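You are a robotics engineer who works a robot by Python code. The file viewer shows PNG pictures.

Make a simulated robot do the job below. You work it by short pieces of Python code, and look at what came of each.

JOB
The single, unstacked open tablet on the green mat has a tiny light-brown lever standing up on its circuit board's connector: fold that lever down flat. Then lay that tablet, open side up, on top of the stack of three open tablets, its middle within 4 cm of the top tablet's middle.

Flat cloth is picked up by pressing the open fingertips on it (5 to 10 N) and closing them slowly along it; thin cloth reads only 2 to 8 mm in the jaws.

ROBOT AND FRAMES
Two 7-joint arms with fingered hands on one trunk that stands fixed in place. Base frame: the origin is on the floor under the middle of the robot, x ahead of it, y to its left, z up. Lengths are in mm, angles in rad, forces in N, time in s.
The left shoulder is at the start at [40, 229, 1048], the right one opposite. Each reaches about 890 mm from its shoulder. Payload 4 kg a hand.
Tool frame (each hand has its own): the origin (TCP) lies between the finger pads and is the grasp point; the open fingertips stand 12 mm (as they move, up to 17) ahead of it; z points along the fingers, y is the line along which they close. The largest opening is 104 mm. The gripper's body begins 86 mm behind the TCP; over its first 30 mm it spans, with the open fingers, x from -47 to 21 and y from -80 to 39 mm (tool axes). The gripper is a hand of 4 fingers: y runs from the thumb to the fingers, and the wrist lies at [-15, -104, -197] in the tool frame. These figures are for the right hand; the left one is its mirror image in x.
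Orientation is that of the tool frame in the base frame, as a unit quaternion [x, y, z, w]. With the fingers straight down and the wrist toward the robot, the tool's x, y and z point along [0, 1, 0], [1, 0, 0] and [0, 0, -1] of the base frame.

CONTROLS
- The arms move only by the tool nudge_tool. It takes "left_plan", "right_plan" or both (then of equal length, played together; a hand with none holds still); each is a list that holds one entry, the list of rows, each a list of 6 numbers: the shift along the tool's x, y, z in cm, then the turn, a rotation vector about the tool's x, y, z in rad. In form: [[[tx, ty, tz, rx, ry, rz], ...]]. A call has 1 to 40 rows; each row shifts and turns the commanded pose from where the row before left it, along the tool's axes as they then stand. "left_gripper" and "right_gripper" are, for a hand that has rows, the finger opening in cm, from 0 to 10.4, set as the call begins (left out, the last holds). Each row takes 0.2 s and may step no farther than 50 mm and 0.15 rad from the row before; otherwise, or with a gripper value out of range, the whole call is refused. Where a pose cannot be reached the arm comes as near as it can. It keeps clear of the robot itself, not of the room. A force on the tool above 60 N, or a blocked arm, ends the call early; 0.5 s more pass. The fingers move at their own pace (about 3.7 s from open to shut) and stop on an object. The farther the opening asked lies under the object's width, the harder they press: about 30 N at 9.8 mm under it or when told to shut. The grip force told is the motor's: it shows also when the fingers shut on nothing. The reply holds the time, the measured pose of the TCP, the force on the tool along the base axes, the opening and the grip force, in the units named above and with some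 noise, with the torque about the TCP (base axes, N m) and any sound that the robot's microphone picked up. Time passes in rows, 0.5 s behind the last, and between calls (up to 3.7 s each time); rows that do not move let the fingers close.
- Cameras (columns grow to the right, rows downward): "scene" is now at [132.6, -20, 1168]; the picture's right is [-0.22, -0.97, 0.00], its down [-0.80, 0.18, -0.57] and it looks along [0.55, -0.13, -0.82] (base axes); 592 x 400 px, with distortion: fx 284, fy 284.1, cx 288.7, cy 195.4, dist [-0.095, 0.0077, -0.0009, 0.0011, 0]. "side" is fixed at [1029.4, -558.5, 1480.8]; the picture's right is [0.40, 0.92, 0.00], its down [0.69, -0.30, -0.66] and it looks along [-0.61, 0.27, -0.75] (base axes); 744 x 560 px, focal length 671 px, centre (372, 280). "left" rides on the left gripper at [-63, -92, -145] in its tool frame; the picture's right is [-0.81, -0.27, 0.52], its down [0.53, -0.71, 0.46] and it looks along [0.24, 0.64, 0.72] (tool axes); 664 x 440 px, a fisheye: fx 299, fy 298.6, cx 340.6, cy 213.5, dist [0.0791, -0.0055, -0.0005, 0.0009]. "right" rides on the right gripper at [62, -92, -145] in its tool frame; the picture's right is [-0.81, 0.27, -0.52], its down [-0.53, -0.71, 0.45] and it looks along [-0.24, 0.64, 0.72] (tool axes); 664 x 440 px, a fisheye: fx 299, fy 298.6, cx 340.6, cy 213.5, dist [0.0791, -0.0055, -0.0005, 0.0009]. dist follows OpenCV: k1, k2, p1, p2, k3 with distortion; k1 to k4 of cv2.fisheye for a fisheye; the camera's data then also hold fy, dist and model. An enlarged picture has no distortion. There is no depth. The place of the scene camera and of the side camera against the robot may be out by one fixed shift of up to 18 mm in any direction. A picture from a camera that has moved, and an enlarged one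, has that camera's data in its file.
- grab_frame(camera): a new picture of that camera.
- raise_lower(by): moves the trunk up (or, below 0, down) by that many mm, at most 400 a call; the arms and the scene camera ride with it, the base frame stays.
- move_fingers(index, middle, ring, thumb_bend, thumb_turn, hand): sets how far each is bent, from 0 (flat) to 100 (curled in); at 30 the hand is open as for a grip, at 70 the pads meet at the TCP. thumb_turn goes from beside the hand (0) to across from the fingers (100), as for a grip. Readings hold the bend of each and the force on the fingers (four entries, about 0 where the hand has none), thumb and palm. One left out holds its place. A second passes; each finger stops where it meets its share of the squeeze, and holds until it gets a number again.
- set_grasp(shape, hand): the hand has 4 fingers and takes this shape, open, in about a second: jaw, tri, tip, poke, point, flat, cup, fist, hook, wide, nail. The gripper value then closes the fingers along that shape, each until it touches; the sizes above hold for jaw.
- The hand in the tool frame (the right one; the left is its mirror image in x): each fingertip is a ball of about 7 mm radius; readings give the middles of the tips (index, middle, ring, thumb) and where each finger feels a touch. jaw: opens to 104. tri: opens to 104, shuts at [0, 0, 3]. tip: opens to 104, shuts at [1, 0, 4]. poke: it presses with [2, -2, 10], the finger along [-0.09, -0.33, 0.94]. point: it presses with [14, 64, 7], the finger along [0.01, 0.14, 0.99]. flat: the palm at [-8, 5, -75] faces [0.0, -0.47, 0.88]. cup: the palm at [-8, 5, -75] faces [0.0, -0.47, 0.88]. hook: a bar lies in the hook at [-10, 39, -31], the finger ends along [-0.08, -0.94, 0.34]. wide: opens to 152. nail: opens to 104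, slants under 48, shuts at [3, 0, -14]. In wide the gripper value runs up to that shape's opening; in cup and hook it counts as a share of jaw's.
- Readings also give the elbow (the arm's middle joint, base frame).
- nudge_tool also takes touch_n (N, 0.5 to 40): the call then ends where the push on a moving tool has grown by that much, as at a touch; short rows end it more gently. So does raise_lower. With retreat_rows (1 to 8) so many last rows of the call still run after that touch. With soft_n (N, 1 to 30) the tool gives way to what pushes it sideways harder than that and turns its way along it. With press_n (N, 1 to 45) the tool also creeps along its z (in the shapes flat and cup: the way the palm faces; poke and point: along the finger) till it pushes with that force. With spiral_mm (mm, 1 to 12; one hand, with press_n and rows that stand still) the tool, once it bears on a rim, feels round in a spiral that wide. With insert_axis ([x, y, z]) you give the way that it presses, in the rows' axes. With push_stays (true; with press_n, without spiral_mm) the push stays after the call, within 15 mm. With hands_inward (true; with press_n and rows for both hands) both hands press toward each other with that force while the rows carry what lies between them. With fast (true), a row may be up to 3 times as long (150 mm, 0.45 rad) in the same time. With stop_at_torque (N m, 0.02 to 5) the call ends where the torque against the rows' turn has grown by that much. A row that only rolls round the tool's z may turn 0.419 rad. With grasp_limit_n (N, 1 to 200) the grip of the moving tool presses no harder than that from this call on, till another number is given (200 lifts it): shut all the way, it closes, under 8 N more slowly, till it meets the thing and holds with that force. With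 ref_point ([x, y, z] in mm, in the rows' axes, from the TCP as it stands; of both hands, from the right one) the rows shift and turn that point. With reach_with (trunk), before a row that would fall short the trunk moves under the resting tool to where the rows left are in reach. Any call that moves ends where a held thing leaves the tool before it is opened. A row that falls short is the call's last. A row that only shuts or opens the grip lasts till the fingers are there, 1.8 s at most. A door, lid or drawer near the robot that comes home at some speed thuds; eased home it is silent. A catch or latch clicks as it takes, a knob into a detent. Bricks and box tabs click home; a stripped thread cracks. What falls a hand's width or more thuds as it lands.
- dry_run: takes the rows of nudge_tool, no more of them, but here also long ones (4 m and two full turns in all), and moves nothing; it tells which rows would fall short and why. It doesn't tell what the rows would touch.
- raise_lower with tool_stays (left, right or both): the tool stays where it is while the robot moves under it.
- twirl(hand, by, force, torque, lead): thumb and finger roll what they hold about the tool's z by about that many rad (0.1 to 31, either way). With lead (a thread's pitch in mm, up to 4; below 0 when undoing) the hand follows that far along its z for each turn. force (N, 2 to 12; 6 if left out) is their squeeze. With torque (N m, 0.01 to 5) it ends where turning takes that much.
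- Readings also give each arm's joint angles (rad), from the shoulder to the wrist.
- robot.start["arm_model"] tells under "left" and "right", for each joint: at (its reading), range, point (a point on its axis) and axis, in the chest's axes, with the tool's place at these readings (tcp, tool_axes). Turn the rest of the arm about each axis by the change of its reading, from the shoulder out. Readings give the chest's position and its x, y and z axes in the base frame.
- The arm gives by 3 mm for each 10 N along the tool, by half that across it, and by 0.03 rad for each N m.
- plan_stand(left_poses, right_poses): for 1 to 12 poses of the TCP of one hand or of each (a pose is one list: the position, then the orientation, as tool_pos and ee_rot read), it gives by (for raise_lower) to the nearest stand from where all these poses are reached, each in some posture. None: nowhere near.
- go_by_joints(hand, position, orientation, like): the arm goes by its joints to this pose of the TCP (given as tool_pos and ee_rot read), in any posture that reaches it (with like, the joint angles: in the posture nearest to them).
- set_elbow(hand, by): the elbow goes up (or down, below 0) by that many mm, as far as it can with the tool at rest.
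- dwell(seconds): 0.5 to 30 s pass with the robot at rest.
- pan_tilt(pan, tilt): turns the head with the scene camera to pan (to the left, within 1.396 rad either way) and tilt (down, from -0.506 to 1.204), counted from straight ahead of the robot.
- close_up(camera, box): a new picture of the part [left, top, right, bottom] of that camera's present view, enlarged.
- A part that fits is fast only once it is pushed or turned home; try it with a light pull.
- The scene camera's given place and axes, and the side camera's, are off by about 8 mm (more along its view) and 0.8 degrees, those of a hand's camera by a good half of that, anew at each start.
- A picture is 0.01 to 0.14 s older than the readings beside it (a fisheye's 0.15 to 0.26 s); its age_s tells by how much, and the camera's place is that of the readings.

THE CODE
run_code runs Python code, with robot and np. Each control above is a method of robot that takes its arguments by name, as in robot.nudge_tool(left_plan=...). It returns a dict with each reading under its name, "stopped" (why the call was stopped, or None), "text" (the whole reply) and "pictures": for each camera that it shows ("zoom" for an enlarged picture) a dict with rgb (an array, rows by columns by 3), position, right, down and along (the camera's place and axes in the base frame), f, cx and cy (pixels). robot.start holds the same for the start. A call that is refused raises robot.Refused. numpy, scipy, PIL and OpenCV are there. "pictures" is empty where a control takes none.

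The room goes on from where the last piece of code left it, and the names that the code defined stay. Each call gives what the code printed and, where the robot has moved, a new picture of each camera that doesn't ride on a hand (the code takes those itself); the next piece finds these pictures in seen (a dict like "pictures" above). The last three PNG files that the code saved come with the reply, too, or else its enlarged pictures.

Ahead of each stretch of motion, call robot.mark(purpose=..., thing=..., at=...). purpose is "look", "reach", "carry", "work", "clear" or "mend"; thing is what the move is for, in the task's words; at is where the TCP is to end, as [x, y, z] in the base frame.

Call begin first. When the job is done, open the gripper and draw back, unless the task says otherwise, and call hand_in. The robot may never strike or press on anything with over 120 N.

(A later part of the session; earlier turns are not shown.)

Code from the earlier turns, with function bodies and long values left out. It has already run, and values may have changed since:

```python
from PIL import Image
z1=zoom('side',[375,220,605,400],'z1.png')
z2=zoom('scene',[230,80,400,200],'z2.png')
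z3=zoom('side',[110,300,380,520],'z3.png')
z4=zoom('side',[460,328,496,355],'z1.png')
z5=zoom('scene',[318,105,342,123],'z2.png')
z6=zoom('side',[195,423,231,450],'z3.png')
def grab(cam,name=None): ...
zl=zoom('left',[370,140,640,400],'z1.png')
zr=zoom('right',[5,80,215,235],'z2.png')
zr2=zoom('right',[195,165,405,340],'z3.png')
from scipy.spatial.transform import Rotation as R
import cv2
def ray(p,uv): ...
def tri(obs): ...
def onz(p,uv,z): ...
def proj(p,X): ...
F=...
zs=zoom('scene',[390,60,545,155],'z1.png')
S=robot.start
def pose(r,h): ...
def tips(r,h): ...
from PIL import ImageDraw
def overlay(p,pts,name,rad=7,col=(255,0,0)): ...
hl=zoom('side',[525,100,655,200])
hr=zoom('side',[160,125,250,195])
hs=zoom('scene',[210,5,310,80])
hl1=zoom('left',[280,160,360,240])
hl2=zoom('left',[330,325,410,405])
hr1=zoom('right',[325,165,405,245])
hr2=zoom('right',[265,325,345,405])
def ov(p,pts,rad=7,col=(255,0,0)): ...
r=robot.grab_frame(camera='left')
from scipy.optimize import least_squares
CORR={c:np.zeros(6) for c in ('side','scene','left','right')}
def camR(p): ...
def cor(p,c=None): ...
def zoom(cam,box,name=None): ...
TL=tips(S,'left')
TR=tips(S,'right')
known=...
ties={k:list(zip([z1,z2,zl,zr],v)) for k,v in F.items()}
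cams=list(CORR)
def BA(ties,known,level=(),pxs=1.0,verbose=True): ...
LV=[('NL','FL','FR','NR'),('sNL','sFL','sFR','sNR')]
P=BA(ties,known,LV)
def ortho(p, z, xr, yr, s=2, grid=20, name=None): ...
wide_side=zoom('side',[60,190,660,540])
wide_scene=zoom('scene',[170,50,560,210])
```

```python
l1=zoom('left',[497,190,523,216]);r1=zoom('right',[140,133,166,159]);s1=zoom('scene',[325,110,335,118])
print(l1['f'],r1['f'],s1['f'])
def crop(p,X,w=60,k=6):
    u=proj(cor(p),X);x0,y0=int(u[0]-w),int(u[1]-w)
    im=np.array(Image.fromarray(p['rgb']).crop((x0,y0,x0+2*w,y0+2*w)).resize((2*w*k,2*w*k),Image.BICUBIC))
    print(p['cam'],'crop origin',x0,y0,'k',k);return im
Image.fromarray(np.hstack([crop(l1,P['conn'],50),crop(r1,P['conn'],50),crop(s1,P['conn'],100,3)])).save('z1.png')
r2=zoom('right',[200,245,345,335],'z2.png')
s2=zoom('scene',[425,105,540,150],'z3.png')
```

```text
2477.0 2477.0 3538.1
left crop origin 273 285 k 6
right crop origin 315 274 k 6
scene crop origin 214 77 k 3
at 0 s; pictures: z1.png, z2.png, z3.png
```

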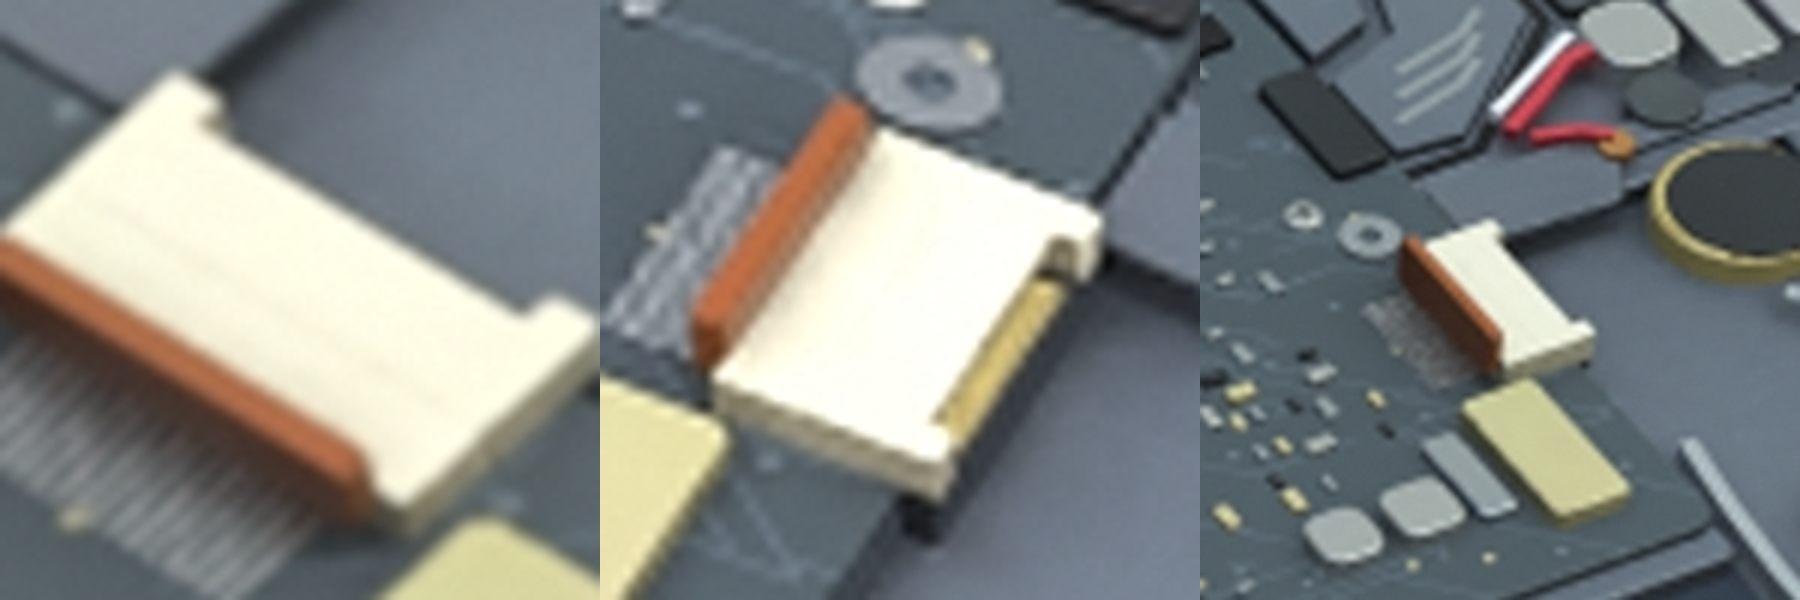

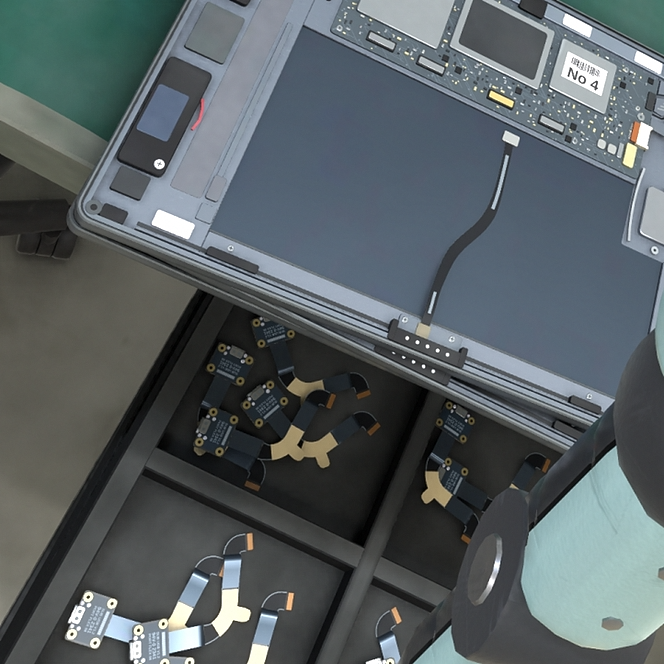

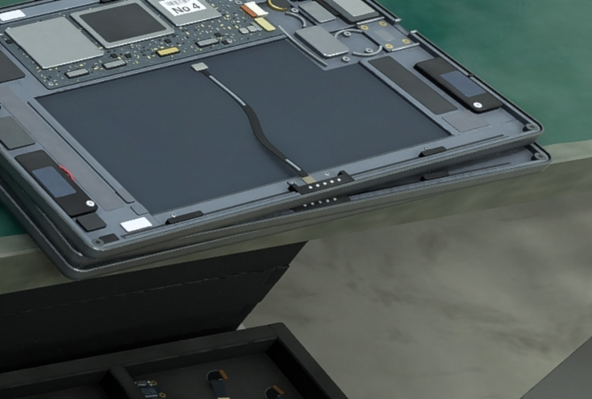

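```python
Lc=lambda u,v:(273+u/6-.5,285+v/6-.5)
Rc=lambda u,v:(315+(u-600)/6-.5,274+v/6-.5)
Sc=lambda u,v:(214+(u-1200)/3-.5,77+v/3-.5)
ties['levN']=[(z4,(357,297)),(l1,Lc(352,462)),(r1,Rc(710,312)),(s1,Sc(1495,338))]
ties['levF']=[(z4,(435,366)),(r1,Rc(853,106)),(s1,Sc(1410,241))]
ties['cMN']=[(z4,(294,337)),(l1,Lc(600,325)),(r1,Rc(938,464)),(s1,Sc(1595,334))]
ties['cMF']=[(z4,(386,419)),(l1,Lc(176,70)),(r1,Rc(1104,212)),(s1,Sc(1493,219))]
ties['cBN']=[(z4,(347,301)),(l1,Lc(402,503)),(r1,Rc(714,378)),(s1,Sc(1506,364))]
ties['wash']=[(z4,(462,420)),(r1,Rc(930,80)),(s1,Sc(1369,234))]
ties['scr']=[(z4,(511,431)),(s1,Sc(1303,212))]
ties.pop('conn',None)
P=BA(ties,known,LV)
yaw=np.arctan2(*(P['FL']-P['NL']+P['FR']-P['NR'])[1::-1]);v_=(P['NL']-P['NR']+P['FL']-P['FR']);yaw2=np.arctan2(v_[1],v_[0])-np.pi/2
print(np.degrees([yaw,yaw2]));yaw=(yaw+2*yaw2)/3
U=np.array([np.cos(yaw),np.sin(yaw),0]);V=np.array([-U[1],U[0],0]);Z=np.array([0,0,1.])
B1=np.array([U,V,Z])
for k in ['levN','levF','cMN','cMF','cBN','wash','scr','NL']:print(k,P[k],B1@(P[k]-(P['levN']+P['levF'])/2))
# flat lever on the stack
a=[onz(cor(z6),uv,770.3) for uv in [(309,402),(345,388),(391,497),(356,511),(227,430),(303,394)]]
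print('flat lever len',np.linalg.norm(a[0]-a[1]),'width',np.linalg.norm(a[1]-a[2]),'body',np.linalg.norm(a[4]-a[5]))
print('pogo top',tri([(cor(r2),(427,347)),(cor(s2),(325,183))]),'pogo 2nd',tri([(cor(r2),(415,365)),(cor(s2),(321,203))]))
print('2nd NR screw',onz(cor(s2),(539,155),763),'bottom NL corner',onz(cor(s2),(76,273),757))
print('pogo t1',tri([(cor(z1),(254,161)),(cor(z2),(363,270)),(cor(zl),(323,351)),(cor(zr),(374,429))]))
print('floor corners',tri([(cor(z1),(394,100)),(cor(z2),(223,314)),(cor(zl),(202,427)),(cor(zr),(229,373))]),tri([(cor(z1),(529,207)),(cor(z2),(157,211)),(cor(zl),(107,319)),(cor(zr),(320,297))]))
```

```text
rms px 0.5555071427724106 max 2.0231452730159845
known [ 1.   1.2  0.6  0.3 -0.9 -0.7  0.3  1.   0.2 -0.3  1.3 -0.7 -0.   0.5  0.  -0.5  0.4 -0.4  0.2  0.8  0.8 -0.3 -0.1 -0.7 -0.4 -0.9 -0.7 -0.8  0.3
  1. ]
{'side': array([ 5.251,  1.108, -9.112,  0.007,  0.003, -0.006]), 'scene': array([-8.826, -3.226, 21.709, -0.003, -0.008, -0.001]), 'left': array([ 0.002,  1.029,  1.063,  0.003, -0.006, -0.005]), 'right': array([ 6.408, -0.543, -1.67 ,  0.009, -0.002,  0.002])}
[14.428 14.956]
levN [ 600.278 -207.095  758.104] [-4.614  0.    -0.065]
levF [ 609.2   -204.742  758.234] [ 4.614 -0.     0.065]
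cMN [ 600.974 -213.382  756.631] [-5.545 -6.256 -1.537]
cMF [ 611.589 -210.607  756.888] [ 5.428 -6.281 -1.281]
cBN [ 599.503 -207.586  756.761] [-5.488 -0.277 -1.408]
wash [ 613.362 -204.08   755.494] [ 8.807 -0.423 -2.675]
scr [ 616.018 -200.932  755.575] [12.178  1.945 -2.594]
NL [440.308 -58.557 756.004] [-121.398  184.432   -2.165]
flat lever len 2.7083258880465406 width 9.947251338559672 body 5.864832744245023
pogo top (array([ 490.291, -526.077,  771.739]), [0.1, 0.1]) pogo 2nd (array([ 485.984, -526.818,  763.402]), [0.2, 0.2])
2nd NR screw [ 493.171 -649.407  763.   ] bottom NL corner [ 475.369 -399.602  757.   ]
pogo t1 (array([ 471.648, -176.991,  756.877]), [0.5, 0.4, 0.3, 0.6])
floor corners (array([460.238, -92.236, 754.04 ]), [0.4, 0.4, 0.5, 0.7]) (array([545.852, -70.956, 754.945]), [0.4, 0.1, 0.7, 0.7])
at 0 s; pictures: none, as the robot has not moved
```

```python
AM=S['arm_model'];last=S
def fk(h,q,r=None):
    r=r or last;m=AM[h];Rm=np.eye(3);t=np.zeros(3);pts=[]
    for i in range(7):
        a=np.array(m['axis'][i]);a=a/np.linalg.norm(a);p=np.array(m['point'][i]);pts.append(Rm@p+t)
        Ri=R.from_rotvec(a*(q[i]-m['at'][i])).as_matrix()
        t=t+Rm@(p-Ri@p);Rm=Rm@Ri
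    C=np.array(r['chest axes']).T;c=np.array(r['chest position'])
    return C@(Rm@np.array(m['tcp'])+t)+c,R.from_matrix(C@Rm@np.array(m['tool_axes']).T),np.array(pts)@C.T+c
for h in('left','right'):
    p,q,pts=fk(h,S[h+'_joint angles']);print(p,q.as_quat(),pts[3],pts[5])
def ik(h,p,q,q0,w=0.02):
    lo,hi=np.array(AM[h]['range']).T
    def f(x):
        a,b,_=fk(h,x);return np.concatenate([(a-p)/100,(b*q.inv()).as_rotvec(),w*(x-q0)])
    s=least_squares(f,np.clip(q0,lo+1e-3,hi-1e-3),bounds=(lo,hi));return s.x,np.linalg.norm(s.fun[:6])
def frame(y,z):
    y=np.array(y,float);z=np.array(z,float);z/=np.linalg.norm(z);y-=z*(y@z);y/=np.linalg.norm(y)
    return R.from_matrix(np.array([np.cross(y,z),y,z]).T)
def rows_of(p0,q0,path):
    rows=[]
    for p,q in path:
        rows.append([float(x) for x in np.concatenate([q0.inv().apply(p-p0)/10,(q0.inv()*q).as_rotvec()])]);p0,q0=p,q
    return rows
def ease(n):
    t=np.arange(1,n+1)/n;return t*t*(3-2*t)
def line(p0,q0,p1,q1,n,ref=np.zeros(3),long=False,s=None):
    rv=(q1*q0.inv()).as_rotvec()
    if long: a=np.linalg.norm(rv);rv=rv/a*(a-2*np.pi)
    a0=p0+q0.apply(ref);a1=p1+q1.apply(ref);out=[]
    for t in (ease(n) if s is None else s):
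        q=R.from_rotvec(rv*t)*q0;out.append((a0+(a1-a0)*t-q.apply(ref),q))
    return out
C1=np.mean([P[k] for k in LV[0]],0);C2=np.mean([P[k] for k in LV[1]],0);print(C1,C2)
def gripq(yaw,pitch,up=True):
    u=np.array([np.cos(yaw),np.sin(yaw),0]);z=u*np.cos(pitch)+Z*np.sin(pitch)
    return frame(-Z if up else Z,z)
pr0,qr0=pose(S,'right')
for up in (True,False):
    q1=gripq(yaw,np.radians(15),up);p1=C1-U*(84+35);p1[2]=750
    rv=(q1*qr0.inv()).as_rotvec();print('up',up,rv,np.linalg.norm(rv))
    for long in (False,True):
        if long and not up: continue
        path=line(pr0,qr0,p1,q1,36,long=long)
        q=np.array(S['right_joint angles'])
        for i,(p,qq) in enumerate(path):
            q,e=ik('right',p,qq,q)
            if i%7==0:print(i,q,round(e,3),fk('right',q)[2][[3,5]].round().tolist())
        print(robot.dry_run(right_plan=[rows_of(pr0,qr0,path)])['text'])
```

```text
[508.113 -54.504 972.433] [0.707 0.707 0.005 0.004] [ 363.15   275.131 1162.155] [ 401.084  -39.517 1168.356]
[ 394.676 -476.245 1041.825] [0.71  0.705 0.005 0.006] [  72.642 -572.348 1019.271] [ 287.284 -490.151 1237.586]
[ 549.066 -157.018  756.006] [ 571.055 -518.545  770.006]
up True [ 2.354  0.299 -1.808] 2.9832378688902286
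0 [ 0.188  1.485  0.484  1.97   1.509 -1.626  0.368] 0.0 [[69.0, -574.0, 1037.0], [305.0, -491.0, 1233.0]]
7 [ 0.156  1.35   0.497  2.031  1.498 -1.639  0.719] 0.0 [[76.0, -569.0, 991.0], [308.0, -489.0, 1192.0]]
14 [ 0.002  0.976  0.576  2.216  1.379 -1.597  1.372] 0.0 [[66.0, -524.0, 868.0], [292.0, -469.0, 1083.0]]
21 [-0.196  0.425  0.488  2.427  1.026 -1.397  1.962] 0.0 [[6.0, -384.0, 740.0], [253.0, -393.0, 939.0]]
28 [-0.357 -0.157  0.288  2.434  0.65  -1.116  2.214] 0.0 [[-52.0, -184.0, 717.0], [225.0, -282.0, 834.0]]
35 [-0.426 -0.4    0.215  2.371  0.558 -0.951  2.268] 0.0 [[-65.0, -101.0, 744.0], [220.0, -228.0, 800.0]]
every row is in reach
right fingertips at the last pose, as now bent (base frame): [[452.0, -187.0, 695.0], [449.0, -171.0, 695.0], [441.0, -155.0, 694.0], [420.0, -190.0, 808.0]]
0 [ 0.187  1.487  0.484  1.974  1.506 -1.624  0.358] 0.0 [[69.0, -574.0, 1038.0], [305.0, -490.0, 1233.0]]
7 [ 0.13   1.496  0.421  2.213  1.341 -1.542  0.217] 0.0 [[69.0, -574.0, 1038.0], [299.0, -418.0, 1191.0]]
14 [-0.264  1.91   0.336  2.513  0.954 -1.187  0.177] 0.124 [[100.0, -551.0, 1160.0], [288.0, -304.0, 1095.0]]
21 [-1.152  2.566  0.552  2.513  0.34  -1.713  0.232] 0.342 [[323.0, -403.0, 1145.0], [268.0, -182.0, 925.0]]
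28 [-1.152  2.566  0.131  2.513 -0.443 -1.309 -0.307] 0.246 [[318.0, -414.0, 1138.0], [235.0, -261.0, 873.0]]
35 [-1.152  2.566  0.143  2.456 -0.461 -1.106 -0.612] 0.338 [[318.0, -413.0, 1138.0], [252.0, -264.0, 867.0]]
right hand would fall short: row 14, 15, 16, 17, 18, 19, 20, 21, 22, 23, 24, 26 (row 14: joint 4 at its end (1 is at the shoulder); short by 13.0 mm and 0.105 rad; another posture of the arm reaches the last pose; with reach_with the robot looks for a place from which the rows are in reach)
right fingertips at the last pose, as now bent (base frame): [[452.0, -188.0, 695.0], [449.0, -171.0, 694.0], [441.0, -155.0, 693.0], [420.0, -190.0, 808.0]]
up False [ 0.234 -1.823  0.185] 1.8473073756816132
0 [ 0.19   1.48   0.486  1.974  1.503 -1.627  0.363] 0.0 [[70.0, -574.0, 1035.0], [304.0, -491.0, 1232.0]]
7 [ 0.116  1.155  0.648  2.227  1.273 -1.62   0.382] 0.0 [[78.0, -552.0, 928.0], [266.0, -463.0, 1168.0]]
14 [-0.137  0.557  0.711  2.513  0.989 -1.205  0.096] 0.056 [[24.0, -428.0, 765.0], [220.0, -419.0, 1014.0]]
21 [-0.443  0.036  0.385  2.369  1.61  -0.404 -1.203] 0.001 [[-82.0, -253.0, 724.0], [210.0, -337.0, 816.0]]
28 [-0.239 -0.401  0.514  1.855  2.288 -1.123 -2.204] 0.0 [[-11.0, -108.0, 727.0], [252.0, -272.0, 658.0]]
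35 [-0.141 -0.397  0.521  1.575  2.415 -1.389 -2.409] 0.0 [[21.0, -110.0, 723.0], [280.0, -244.0, 598.0]]
right hand would fall short: row 14, 15, 16, 17, 18, 19, 20, 21, 22, 23, 24, 25, 26, 27, 28, 29, 30, 31, 32, 34 (row 14: joint 4 at its end (1 is at the shoulder); short by 8.0 mm and 0.035 rad; another posture of the arm reaches the last pose; with reach_with the robot looks for a place from which the rows are in reach)
right fingertips at the last pose, as now bent (base frame): [[420.0, -184.0, 807.0], [425.0, -200.0, 808.0], [425.0, -218.0, 807.0], [450.0, -182.0, 694.0]]
at 0 s; pictures: scene, side
```

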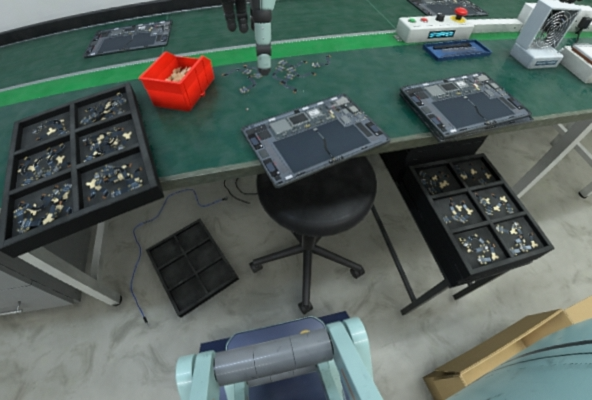

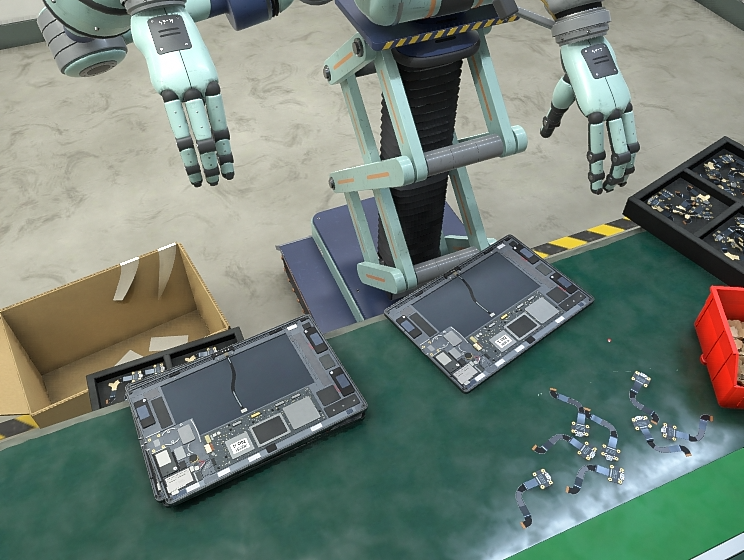

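```python
LEV=(P['levN']+P['levF'])/2
robot.mark(purpose='reach',thing='light-brown lever',at=[float(x) for x in (LEV-V*7+Z*25).round()])
last=robot.set_grasp(shape='poke',hand='left');print(last['text'])
gl=grab('left','l.png')
a=zoom('side',[525,100,655,200]);Image.fromarray(ov(cor(a),tips(last,'left'))).save('z1.png')
b=zoom('scene',[210,5,310,80]);Image.fromarray(ov(cor(b),tips(last,'left'))).save('z2.png')
```

```text
t: 1.6
left_tool_pos: [521.3, -53.0, 966.0]
left_ee_rot: [0.708, 0.707, 0.0, -0.001]
left_force: [0.8, 0.2, -0.3]
left_ft_torque: [0.01, -0.02, 0.02]
left_finger_gap: 0.0
left_grip_force: 0.0
left_shape: poke
left_bend: [66.0, 92.0, 92.0, 100.0, 93.0]
left_finger forces: [0.1, 0.0, 0.0, 0.0, 0.0, 0.0]
left_fingertips: [[-0.6, 7.6, 4.6], [9.7, -3.1, -45.4], [25.1, -7.4, -50.4], [-11.8, 1.0, -38.3]]
left_joint angles: [1.915, 0.225, -1.593, 1.772, -1.89, 1.543, -1.587]
left_elbow: [363.9, 277.0, 1165.1]
right_tool_pos: [407.6, -475.8, 1035.1]
right_ee_rot: [0.71, 0.705, -0.001, -0.001]
right_force: [0.3, -0.1, 0.7]
right_ft_torque: [0.01, 0.05, 0.0]
right_finger_gap: 103.8
right_grip_force: 0.1
right_shape: jaw
right_bend: [30.0, 30.0, 30.0, 30.0, 97.0]
right_finger forces: [0.1, 0.1, 0.0, 0.0, 0.1, 0.0]
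right_fingertips: [[6.0, 58.1, 3.5], [-10.5, 59.3, 4.0], [-27.6, 59.0, -0.9], [0.1, -59.6, 1.8]]
right_joint angles: [0.215, 1.422, 0.541, 2.007, 1.484, -1.716, 0.365]
right_elbow: [70.7, -569.9, 1017.9]
trunk travel left (down, up): [-252.0, 255.0]
chest position: [14.2, -0.3, 1046.8]
chest axes: [[0.9999, -0.0002, -0.0134], [0.0002, 1.0, 0.0], [0.0134, 0.0, 0.9999]]
head pan, tilt: [-0.225, 0.953]
at 2 s; pictures: scene, side, l.png, z1.png, z2.png
```

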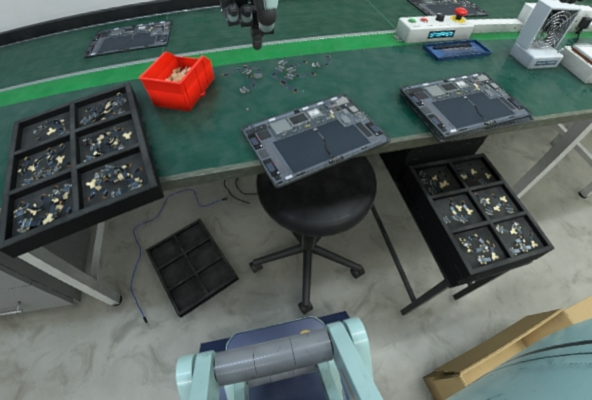

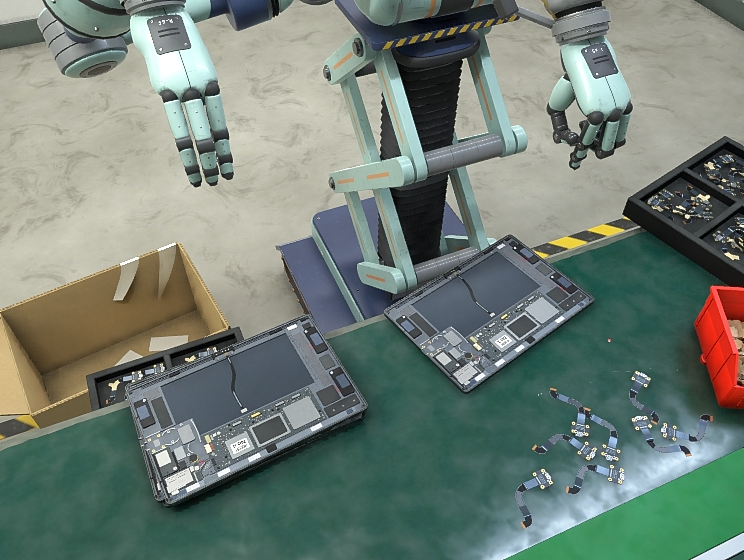

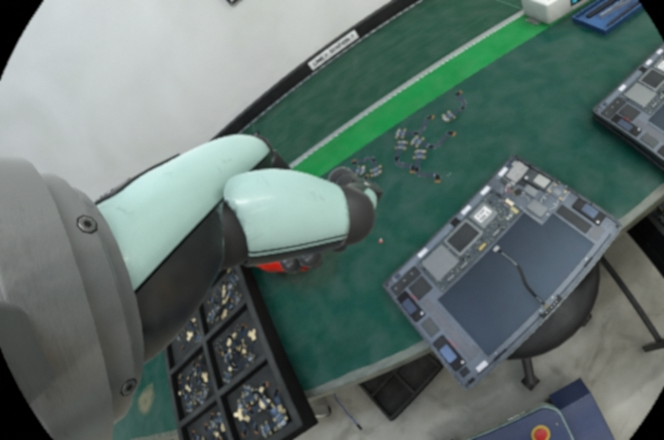

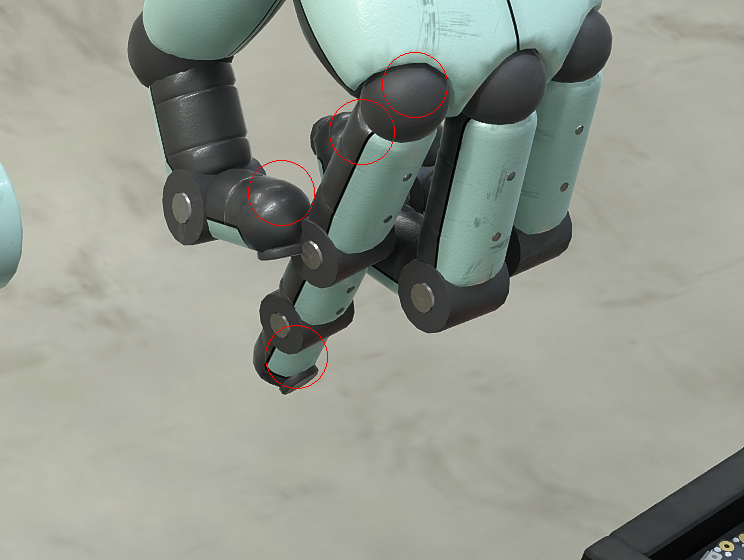

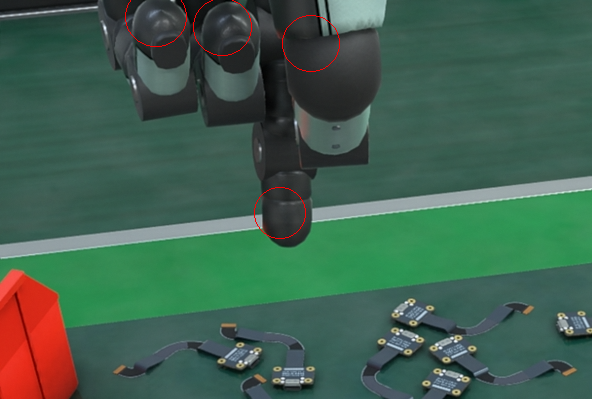

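```python
a=zoom('side',[558,140,598,174],'z1.png')
b=zoom('scene',[245,30,270,54],'z2.png')
c=zoom('left',[345,165,400,220],'z3.png')
print(robot.dry_run(left_plan=[[[0,0,0,0,0,0]]])['text'])
print(tips(last,'left'))
```

```text
every row is in reach
left fingertips at the last pose, as now bent (base frame): [[527.0, -54.0, 961.0], [516.0, -44.0, 1011.0], [513.0, -28.0, 1016.0], [521.0, -64.0, 1004.0]]
[[ 528.893  -53.604  961.388]
 [ 518.278  -43.36  1011.418]
 [ 514.007  -27.961 1016.446]
 [ 522.337  -64.856 1004.282]]
at 2 s; pictures: scene, side, z1.png, z2.png, z3.png
```

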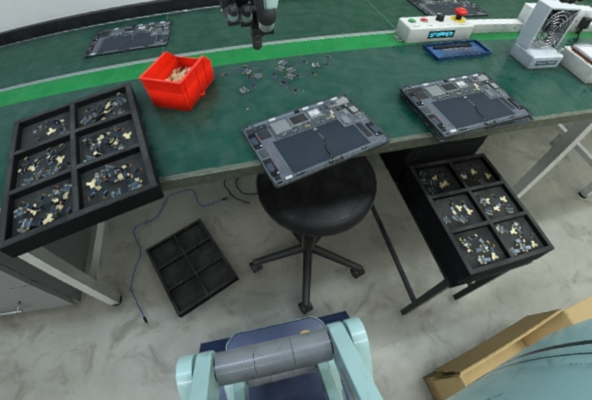

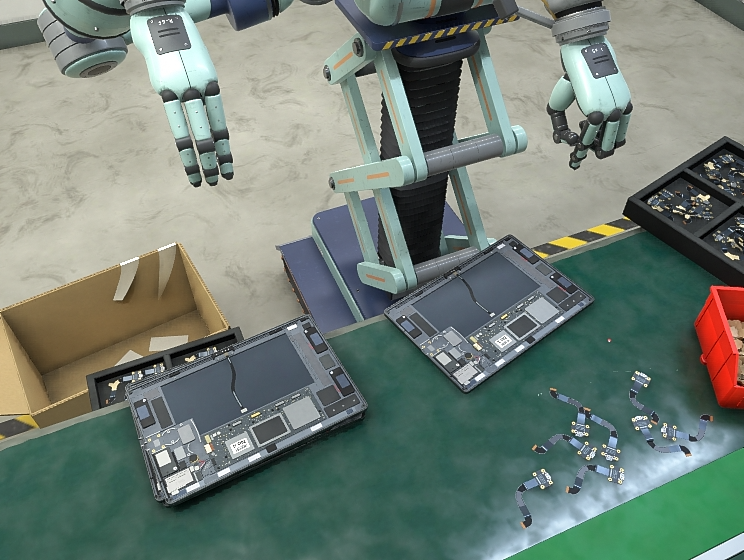

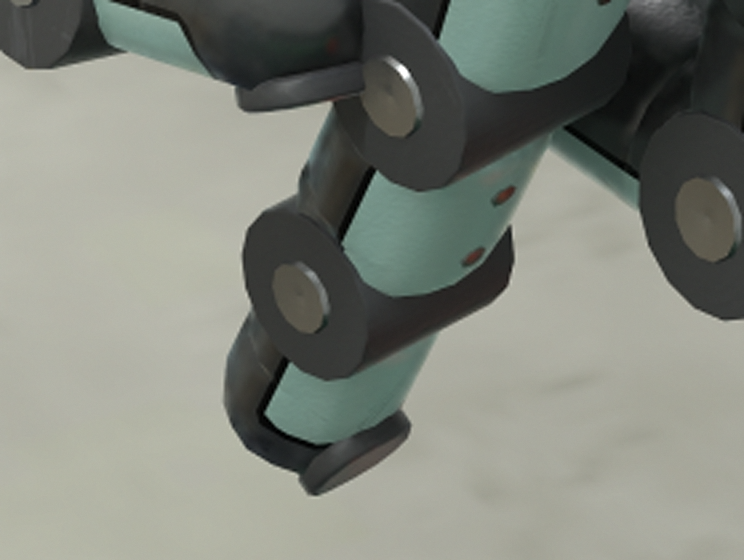

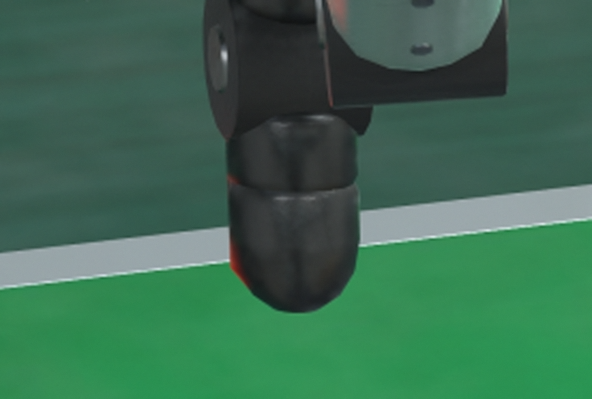

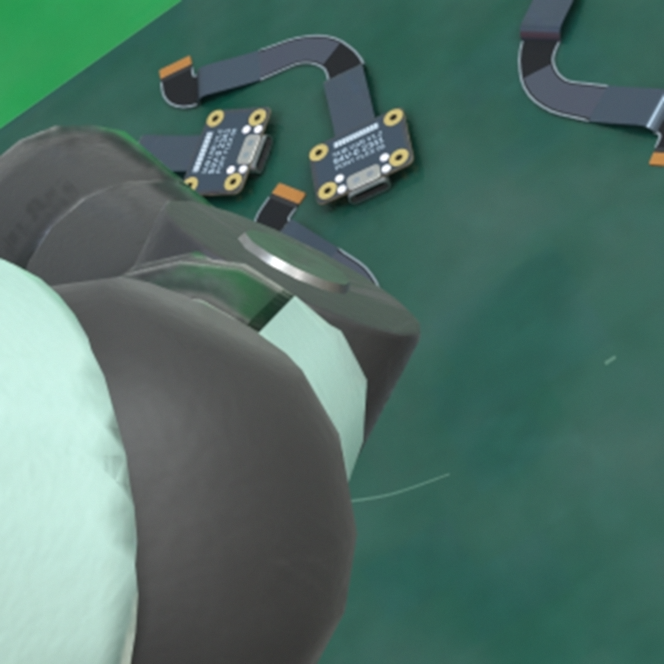

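```python
pl0=np.array([520.8,-53.5,965.5]);ql0=R.from_quat([.708,.707,0,0]);pr0=np.array([408.3,-476.5,1035.5]);qr0=R.from_quat([.7095,.7055,-.001,0])
fdir=np.array([.09,-.33,.94]);fdir/=np.linalg.norm(fdir);lean=np.radians(4)
qL=R.align_vectors([-Z*np.cos(lean)+V*np.sin(lean),U],[fdir,[1,0,0]],weights=[1000,1])[0]
TIP=np.array([-1.4,3.,3.8])
pL=LEV-6*V+21*Z-qL.apply(TIP)
qR=gripq(yaw,np.radians(15));pR=C1-U*(84+32)-4*V;pR[2]=751
pathL=line(pl0,ql0,pL,qL,32);pathR=line(pr0,qr0,pR,qR,32)
q=np.array(last['left_joint angles'])
for i,(p,qq) in enumerate(pathL):
    q,e=ik('left',p+np.array([-13,0,6]),qq,q)
    if i%8==7:print(i,q,round(e,3),fk('left',q)[2][[3,5]].round().tolist())
rl=rows_of(pl0,ql0,pathL);rr=rows_of(pr0,qr0,pathR)
d=robot.dry_run(left_plan=[rl],right_plan=[rr]);print(d['text'],pL,pR,qL.as_matrix())
if 'fall short' not in d['text']:
    robot.mark(purpose='reach',thing='light-brown lever',at=[float(x) for x in pL.round()])
    last=robot.nudge_tool(left_plan=[rl],right_plan=[rr],right_gripper=2.2);print(last['text'])
    cmd={'left':(pL,qL),'right':(pR,qR)}
    gl=grab('left','l.png');gr=grab('right','r.png')
```

```text
7 [ 1.836  0.236 -1.609  1.759 -1.97   1.364 -1.738] 0.0 [[371.0, 280.0, 1136.0], [418.0, -34.0, 1136.0]]
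15 [ 1.661  0.225 -1.641  1.618 -2.031  0.935 -2.17 ] 0.0 [[382.0, 276.0, 1076.0], [469.0, -29.0, 1061.0]]
23 [ 1.533  0.102 -1.71   1.264 -1.582  0.548 -3.002] 0.028 [[386.0, 234.0, 1030.0], [537.0, -41.0, 984.0]]
31 [ 1.578  0.019 -1.917  1.206 -1.571  0.299 -3.002] 0.219 [[385.0, 207.0, 1039.0], [532.0, -58.0, 944.0]]
left hand would fall short: row 24, 25, 26, 27, 28, 29, 30 (row 24: joint 7 at its end (1 is at the shoulder); short by 8.0 mm and 0.052 rad; another posture of the arm reaches the last pose; with reach_with the robot looks for a place from which the rows are in reach)
left fingertips at the last pose, as now bent (base frame): [[608.0, -215.0, 780.0], [615.0, -188.0, 824.0], [629.0, -180.0, 826.0], [597.0, -200.0, 820.0]]
right fingertips at the last pose, as now bent (base frame): [[456.0, -191.0, 696.0], [453.0, -174.0, 696.0], [445.0, -159.0, 695.0], [424.0, -193.0, 809.0]] [ 606.846 -207.526  781.904] [ 437.924 -190.477  751.   ] [[ 0.961  0.275 -0.014]
 [ 0.26  -0.925 -0.278]
 [-0.09   0.263 -0.961]]
at 2 s; pictures: scene, side
```

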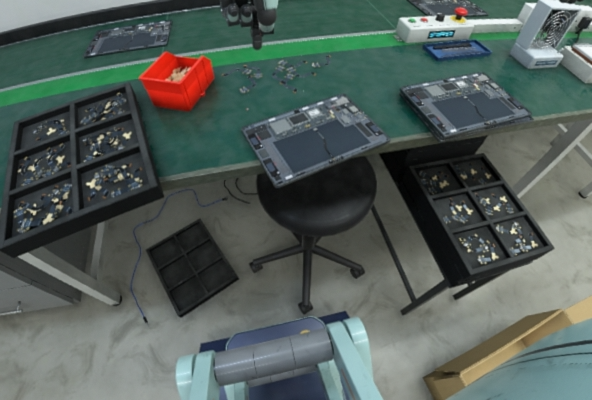

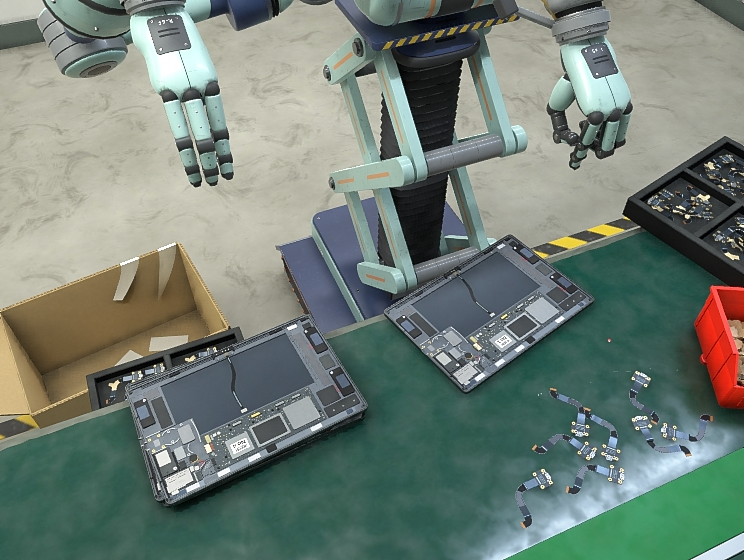

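```python
def qpoke(dyaw,lean,side=0):
    Rz=R.from_rotvec(Z*np.radians(dyaw));v=Rz.apply(V);u=Rz.apply(U);l=np.radians(lean)
    return R.align_vectors([-Z*np.cos(l)+v*np.sin(l)+u*np.radians(side),u],[fdir,[1,0,0]],weights=[1000,1])[0]
for dy in (0,10,20,30,45):
  for ln in (4,12,20):
    qL=qpoke(dy,ln);pL=LEV-6*V+21*Z-qL.apply(TIP);pathL=line(pl0,ql0,pL,qL,32)
    q=np.array(last['left_joint angles'])
    for i,(p,qq) in enumerate(pathL): q,e=ik('left',p+np.array([-13,0,6]),qq,q)
    d=robot.dry_run(left_plan=[rows_of(pl0,ql0,pathL)])
    print(dy,ln,q,round(e,3),fk('left',q)[2][[3,5]].round().tolist(),d['text'][:50].replace('\n',' '))
```

```text
0 4 [ 1.578  0.019 -1.917  1.206 -1.571  0.299 -3.002] 0.219 [[385.0, 207.0, 1039.0], [532.0, -58.0, 944.0]] left hand would fall short: row 24, 25, 26, 27, 28
0 12 [ 1.583 -0.031 -1.87   1.146 -1.571  0.476 -3.002] 0.243 [[384.0, 189.0, 1043.0], [534.0, -79.0, 963.0]] left hand would fall short: row 23, 24, 25, 26, 27
0 20 [ 1.589 -0.092 -1.838  1.071 -1.571  0.633 -3.002] 0.273 [[381.0, 168.0, 1045.0], [536.0, -101.0, 979.0]] left hand would fall short: row 23, 24, 25, 26, 27
10 4 [ 1.523  0.022 -1.818  1.166 -1.571  0.397 -3.002] 0.07 [[385.0, 207.0, 1023.0], [539.0, -60.0, 948.0]] left hand would fall short: row 27, 28, 29, 30 (ro
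10 12 [ 1.529 -0.039 -1.773  1.088 -1.571  0.576 -3.002] 0.098 [[383.0, 185.0, 1027.0], [543.0, -81.0, 967.0]] left hand would fall short: row 26, 27, 28, 29, 30
10 20 [ 1.537 -0.111 -1.743  0.993 -1.571  0.734 -3.002] 0.136 [[379.0, 161.0, 1031.0], [547.0, -104.0, 982.0]] left hand would fall short: row 26, 27, 28, 29, 30
20 4 [ 1.483  0.031 -1.748  1.205 -1.864  0.477 -2.687] 0.0 [[384.0, 209.0, 1011.0], [529.0, -66.0, 949.0]] every row is in reach left fingertips at the last 
20 12 [ 1.452 -0.039 -1.632  1.08  -1.752  0.693 -2.871] 0.0 [[381.0, 185.0, 1005.0], [542.0, -85.0, 969.0]] every row is in reach left fingertips at the last 
20 20 [ 1.452 -0.14  -1.569  0.906 -1.677  0.874 -2.997] 0.0 [[375.0, 150.0, 1007.0], [558.0, -108.0, 986.0]] left hand would fall short: row 31 (row 31: joint 
30 4 [ 1.506  0.021 -1.783  1.284 -2.213  0.57  -2.204] 0.0 [[384.0, 206.0, 1019.0], [504.0, -79.0, 949.0]] every row is in reach left fingertips at the last 
30 12 [ 1.496 -0.041 -1.708  1.159 -1.962  0.707 -2.472] 0.0 [[382.0, 184.0, 1017.0], [521.0, -96.0, 969.0]] every row is in reach left fingertips at the last 
30 20 [ 1.483 -0.128 -1.635  0.989 -1.809  0.866 -2.671] 0.0 [[377.0, 155.0, 1016.0], [540.0, -115.0, 986.0]] every row is in reach left fingertips at the last 
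45 4 [ 1.522 -0.032 -1.807  1.336 -2.449  0.808 -1.783] 0.0 [[383.0, 188.0, 1023.0], [473.0, -107.0, 949.0]] every row is in reach left fingertips at the last 
45 12 [ 1.531 -0.08  -1.762  1.216 -2.189  0.847 -2.014] 0.0 [[381.0, 171.0, 1028.0], [494.0, -119.0, 969.0]] every row is in reach left fingertips at the last 
45 20 [ 1.521 -0.146 -1.702  1.054 -1.979  0.933 -2.24 ] 0.0 [[376.0, 149.0, 1026.0], [517.0, -132.0, 986.0]] every row is in reach left fingertips at the last
at 2 s; pictures: scene, side
```

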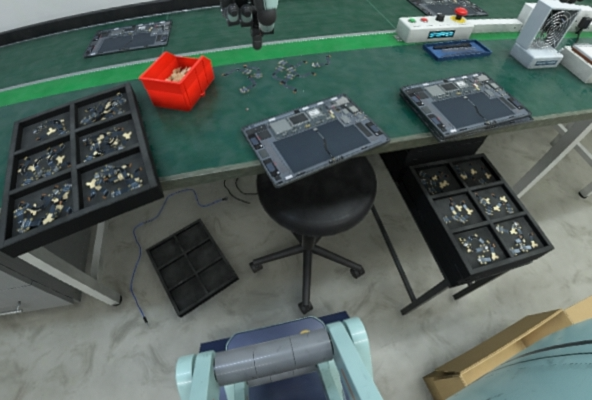

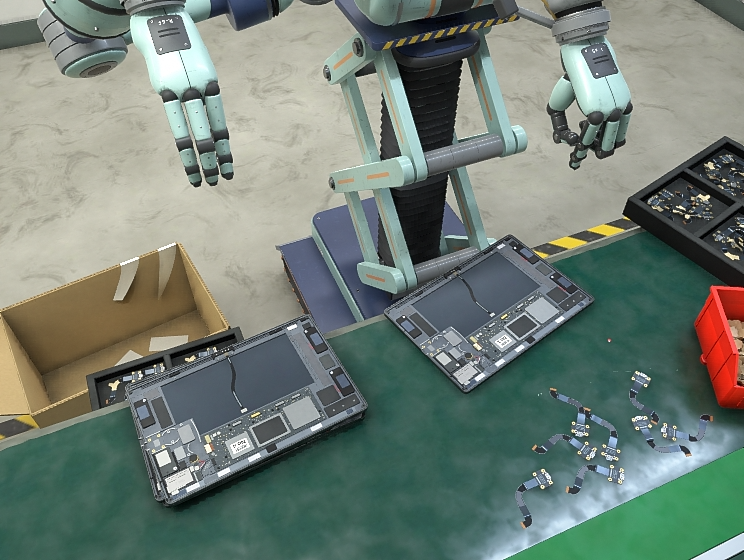

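```python
qL=qpoke(24,6);pL=LEV-5*V+21*Z-qL.apply(TIP);pathL=line(pl0,ql0,pL,qL,32)
rl=rows_of(pl0,ql0,pathL)
d=robot.dry_run(left_plan=[rl],right_plan=[rr]);print(d['text'],pL,qL.as_quat(),pR,qR.as_quat())
if 'fall short' not in d['text']:
    robot.mark(purpose='reach',thing='light-brown lever',at=[float(x) for x in pL.round()])
    last=robot.nudge_tool(left_plan=[rl],right_plan=[rr],right_gripper=2.2);print(last['text'])
    cmd={'left':(pL,qL),'right':(pR,qR)}
    gl=grab('left','l.png');gr=grab('right','r.png')
```

```text
every row is in reach
left fingertips at the last pose, as now bent (base frame): [[609.0, -213.0, 779.0], [605.0, -187.0, 824.0], [616.0, -173.0, 827.0], [594.0, -205.0, 820.0]]
right fingertips at the last pose, as now bent (base frame): [[456.0, -191.0, 696.0], [453.0, -174.0, 696.0], [445.0, -159.0, 695.0], [424.0, -193.0, 809.0]] [ 604.897 -206.763  782.038] [ 0.933  0.339 -0.003  0.124] [ 437.924 -190.477  751.   ] [-0.482  0.372 -0.484  0.628]
t: 9.7
left_tool_pos: [604.2, -206.3, 781.9]
left_ee_rot: [0.933, 0.338, -0.001, 0.123]
left_force: [0.3, -0.2, -0.5]
left_ft_torque: [-0.03, -0.02, -0.01]
left_finger_gap: 0.0
left_grip_force: 0.0
left_shape: poke
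left_bend: [71.0, 93.0, 95.0, 100.0, 100.0]
left_finger forces: [0.1, 0.0, 0.1, 0.0, 0.0, 0.1]
left_fingertips: [[-1.0, 0.6, 2.5], [8.4, -2.9, -47.1], [25.1, -6.8, -54.6], [-5.9, -3.3, -41.3]]
left_joint angles: [1.494, 0.017, -1.745, 1.215, -1.97, 0.543, -2.539]
left_elbow: [384.6, 205.1, 1014.0]
right_tool_pos: [437.2, -188.8, 751.4]
right_ee_rot: [-0.481, 0.372, -0.486, 0.628]
right_force: [0.6, -0.1, 0.3]
right_ft_torque: [0.03, -0.02, 0.01]
right_finger_gap: 21.5
right_grip_force: 0.1
right_shape: jaw
right_bend: [62.0, 61.0, 61.0, 62.0, 100.0]
right_finger forces: [0.1, 0.1, 0.0, 0.0, 0.0, 0.1]
right_fingertips: [[6.8, 18.5, 4.7], [-11.4, 18.1, 4.5], [-26.6, 18.6, 0.3], [-0.3, -18.7, 3.1]]
right_joint angles: [-0.492, -0.017, 0.012, 2.396, 0.372, -0.75, 2.754]
right_elbow: [-95.8, -224.0, 729.7]
left joints allow a turn about the tool's z of: [0.0, -1.396]
right joints allow a turn about the tool's z of: [2.443, 0.0]
trunk travel left (down, up): [-252.0, 255.0]
chest position: [14.1, -0.2, 1046.9]
chest axes: [[0.9999, 0.0, -0.0133], [0.0, 1.0, 0.0], [0.0133, 0.0, 0.9999]]
head pan, tilt: [-0.225, 0.953]
at 10 s; pictures: scene, side, l.png, r.png
```

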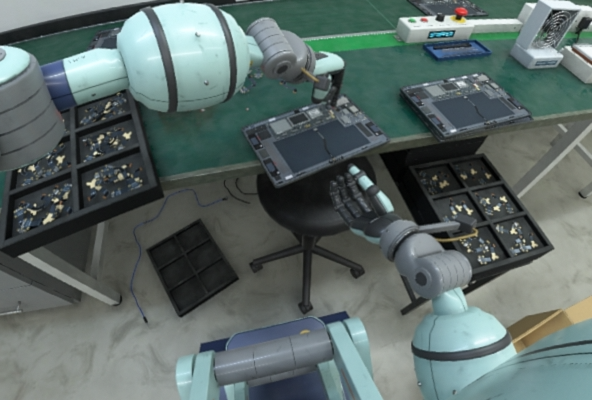

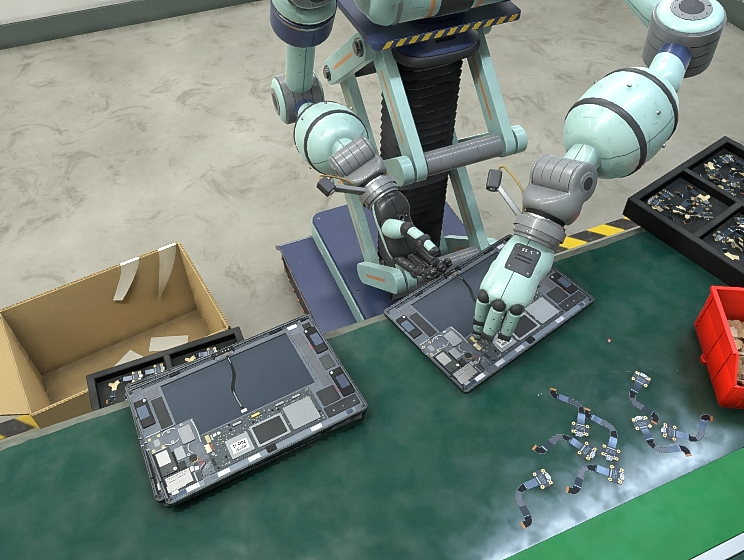

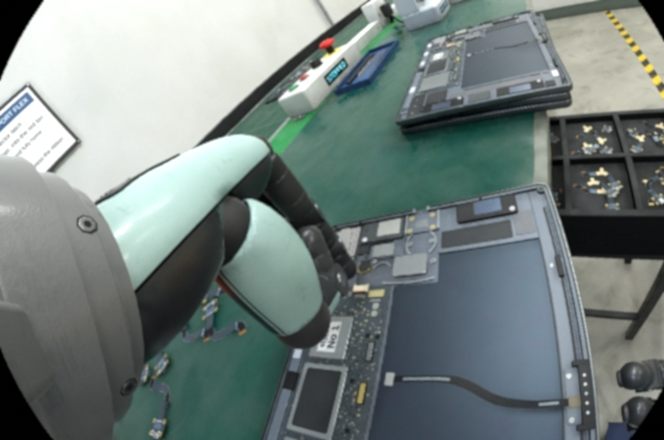

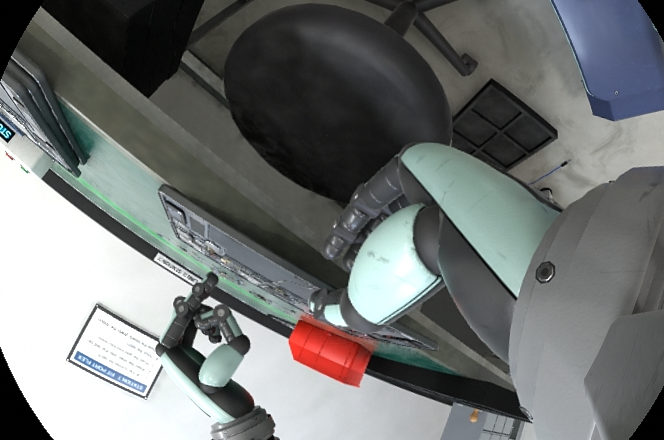

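```python
def rawpix(p,X):
    v=camR(p).T@(np.array(X)-p['position'])
    if p.get('model')=='fisheye':
        r=np.hypot(v[0],v[1]);th=np.arctan2(r,v[2]);k=p['dist'];td=th*(1+k[0]*th**2+k[1]*th**4+k[2]*th**6+k[3]*th**8);x=v[:2]/r*td
    elif p.get('model')=='radial':
        x=v[:2]/v[2];r2=x@x;k=p['dist'];x=x*(1+k[0]*r2+k[1]*r2*r2)
    else:x=v[:2]/v[2]
    return np.array([p['cx'],p['cy']])+p['f']*x
def look(cam,X,half=20,n=600):
    g=dict(grab(cam));g['cam']=cam;gc=cor(g);X=np.array(X,float)
    a=X-gc['position'];D=np.linalg.norm(a);a/=D;rt=np.cross(a,Z);rt/=np.linalg.norm(rt);dn=np.cross(a,rt)
    px=np.array([rawpix(gc,X+half*(i*rt+j*dn)) for i in(-1,1) for j in(-1,1)])
    H,W=g['rgb'].shape[:2];lo=np.clip(px.min(0),0,[W-8,H-8]);hi=np.clip(px.max(0),lo+8,[W,H])
    z=zoom(cam,[lo[0],lo[1],hi[0],hi[1]])
    f=n/2*D/half;uu,vv=np.meshgrid(np.arange(n),np.arange(n))
    zc=cor(z);pts=zc['position']+100*(a+((uu-n/2)/f)[...,None]*rt+((vv-n/2)/f)[...,None]*dn)
    uv=proj(zc,pts).astype(np.float32)
    return dict(rgb=cv2.remap(z['rgb'],uv[...,0],uv[...,1],cv2.INTER_CUBIC),position=zc['position'],right=rt,down=dn,along=a,f=f,cx=n/2,cy=n/2,src=z,map=uv)
def cross(im,p,pts,col=(0,255,255)):
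    im=np.ascontiguousarray(im)
    for X in pts:
        u=proj(p,X);cv2.drawMarker(im,(int(round(u[0])),int(round(u[1]))),col,cv2.MARKER_CROSS,7,1)
    return im
def four(X,half,name='z1.png',marks=True,hand='left'):
    vs=[look(c,X,half) for c in('right','left','side','scene')]
    ims=[cross(ov(v,tips(last,hand)[:1]),v,[P[k] for k in('levN','levF','cMN','cMF')]) if marks else v['rgb'] for v in vs]
    Image.fromarray(np.vstack([np.hstack(ims[:2]),np.hstack(ims[2:])])).save(name);return vs
v1=four(LEV+8*Z-3*V,22)
```

```text
at 10 s; pictures: z1.png
```

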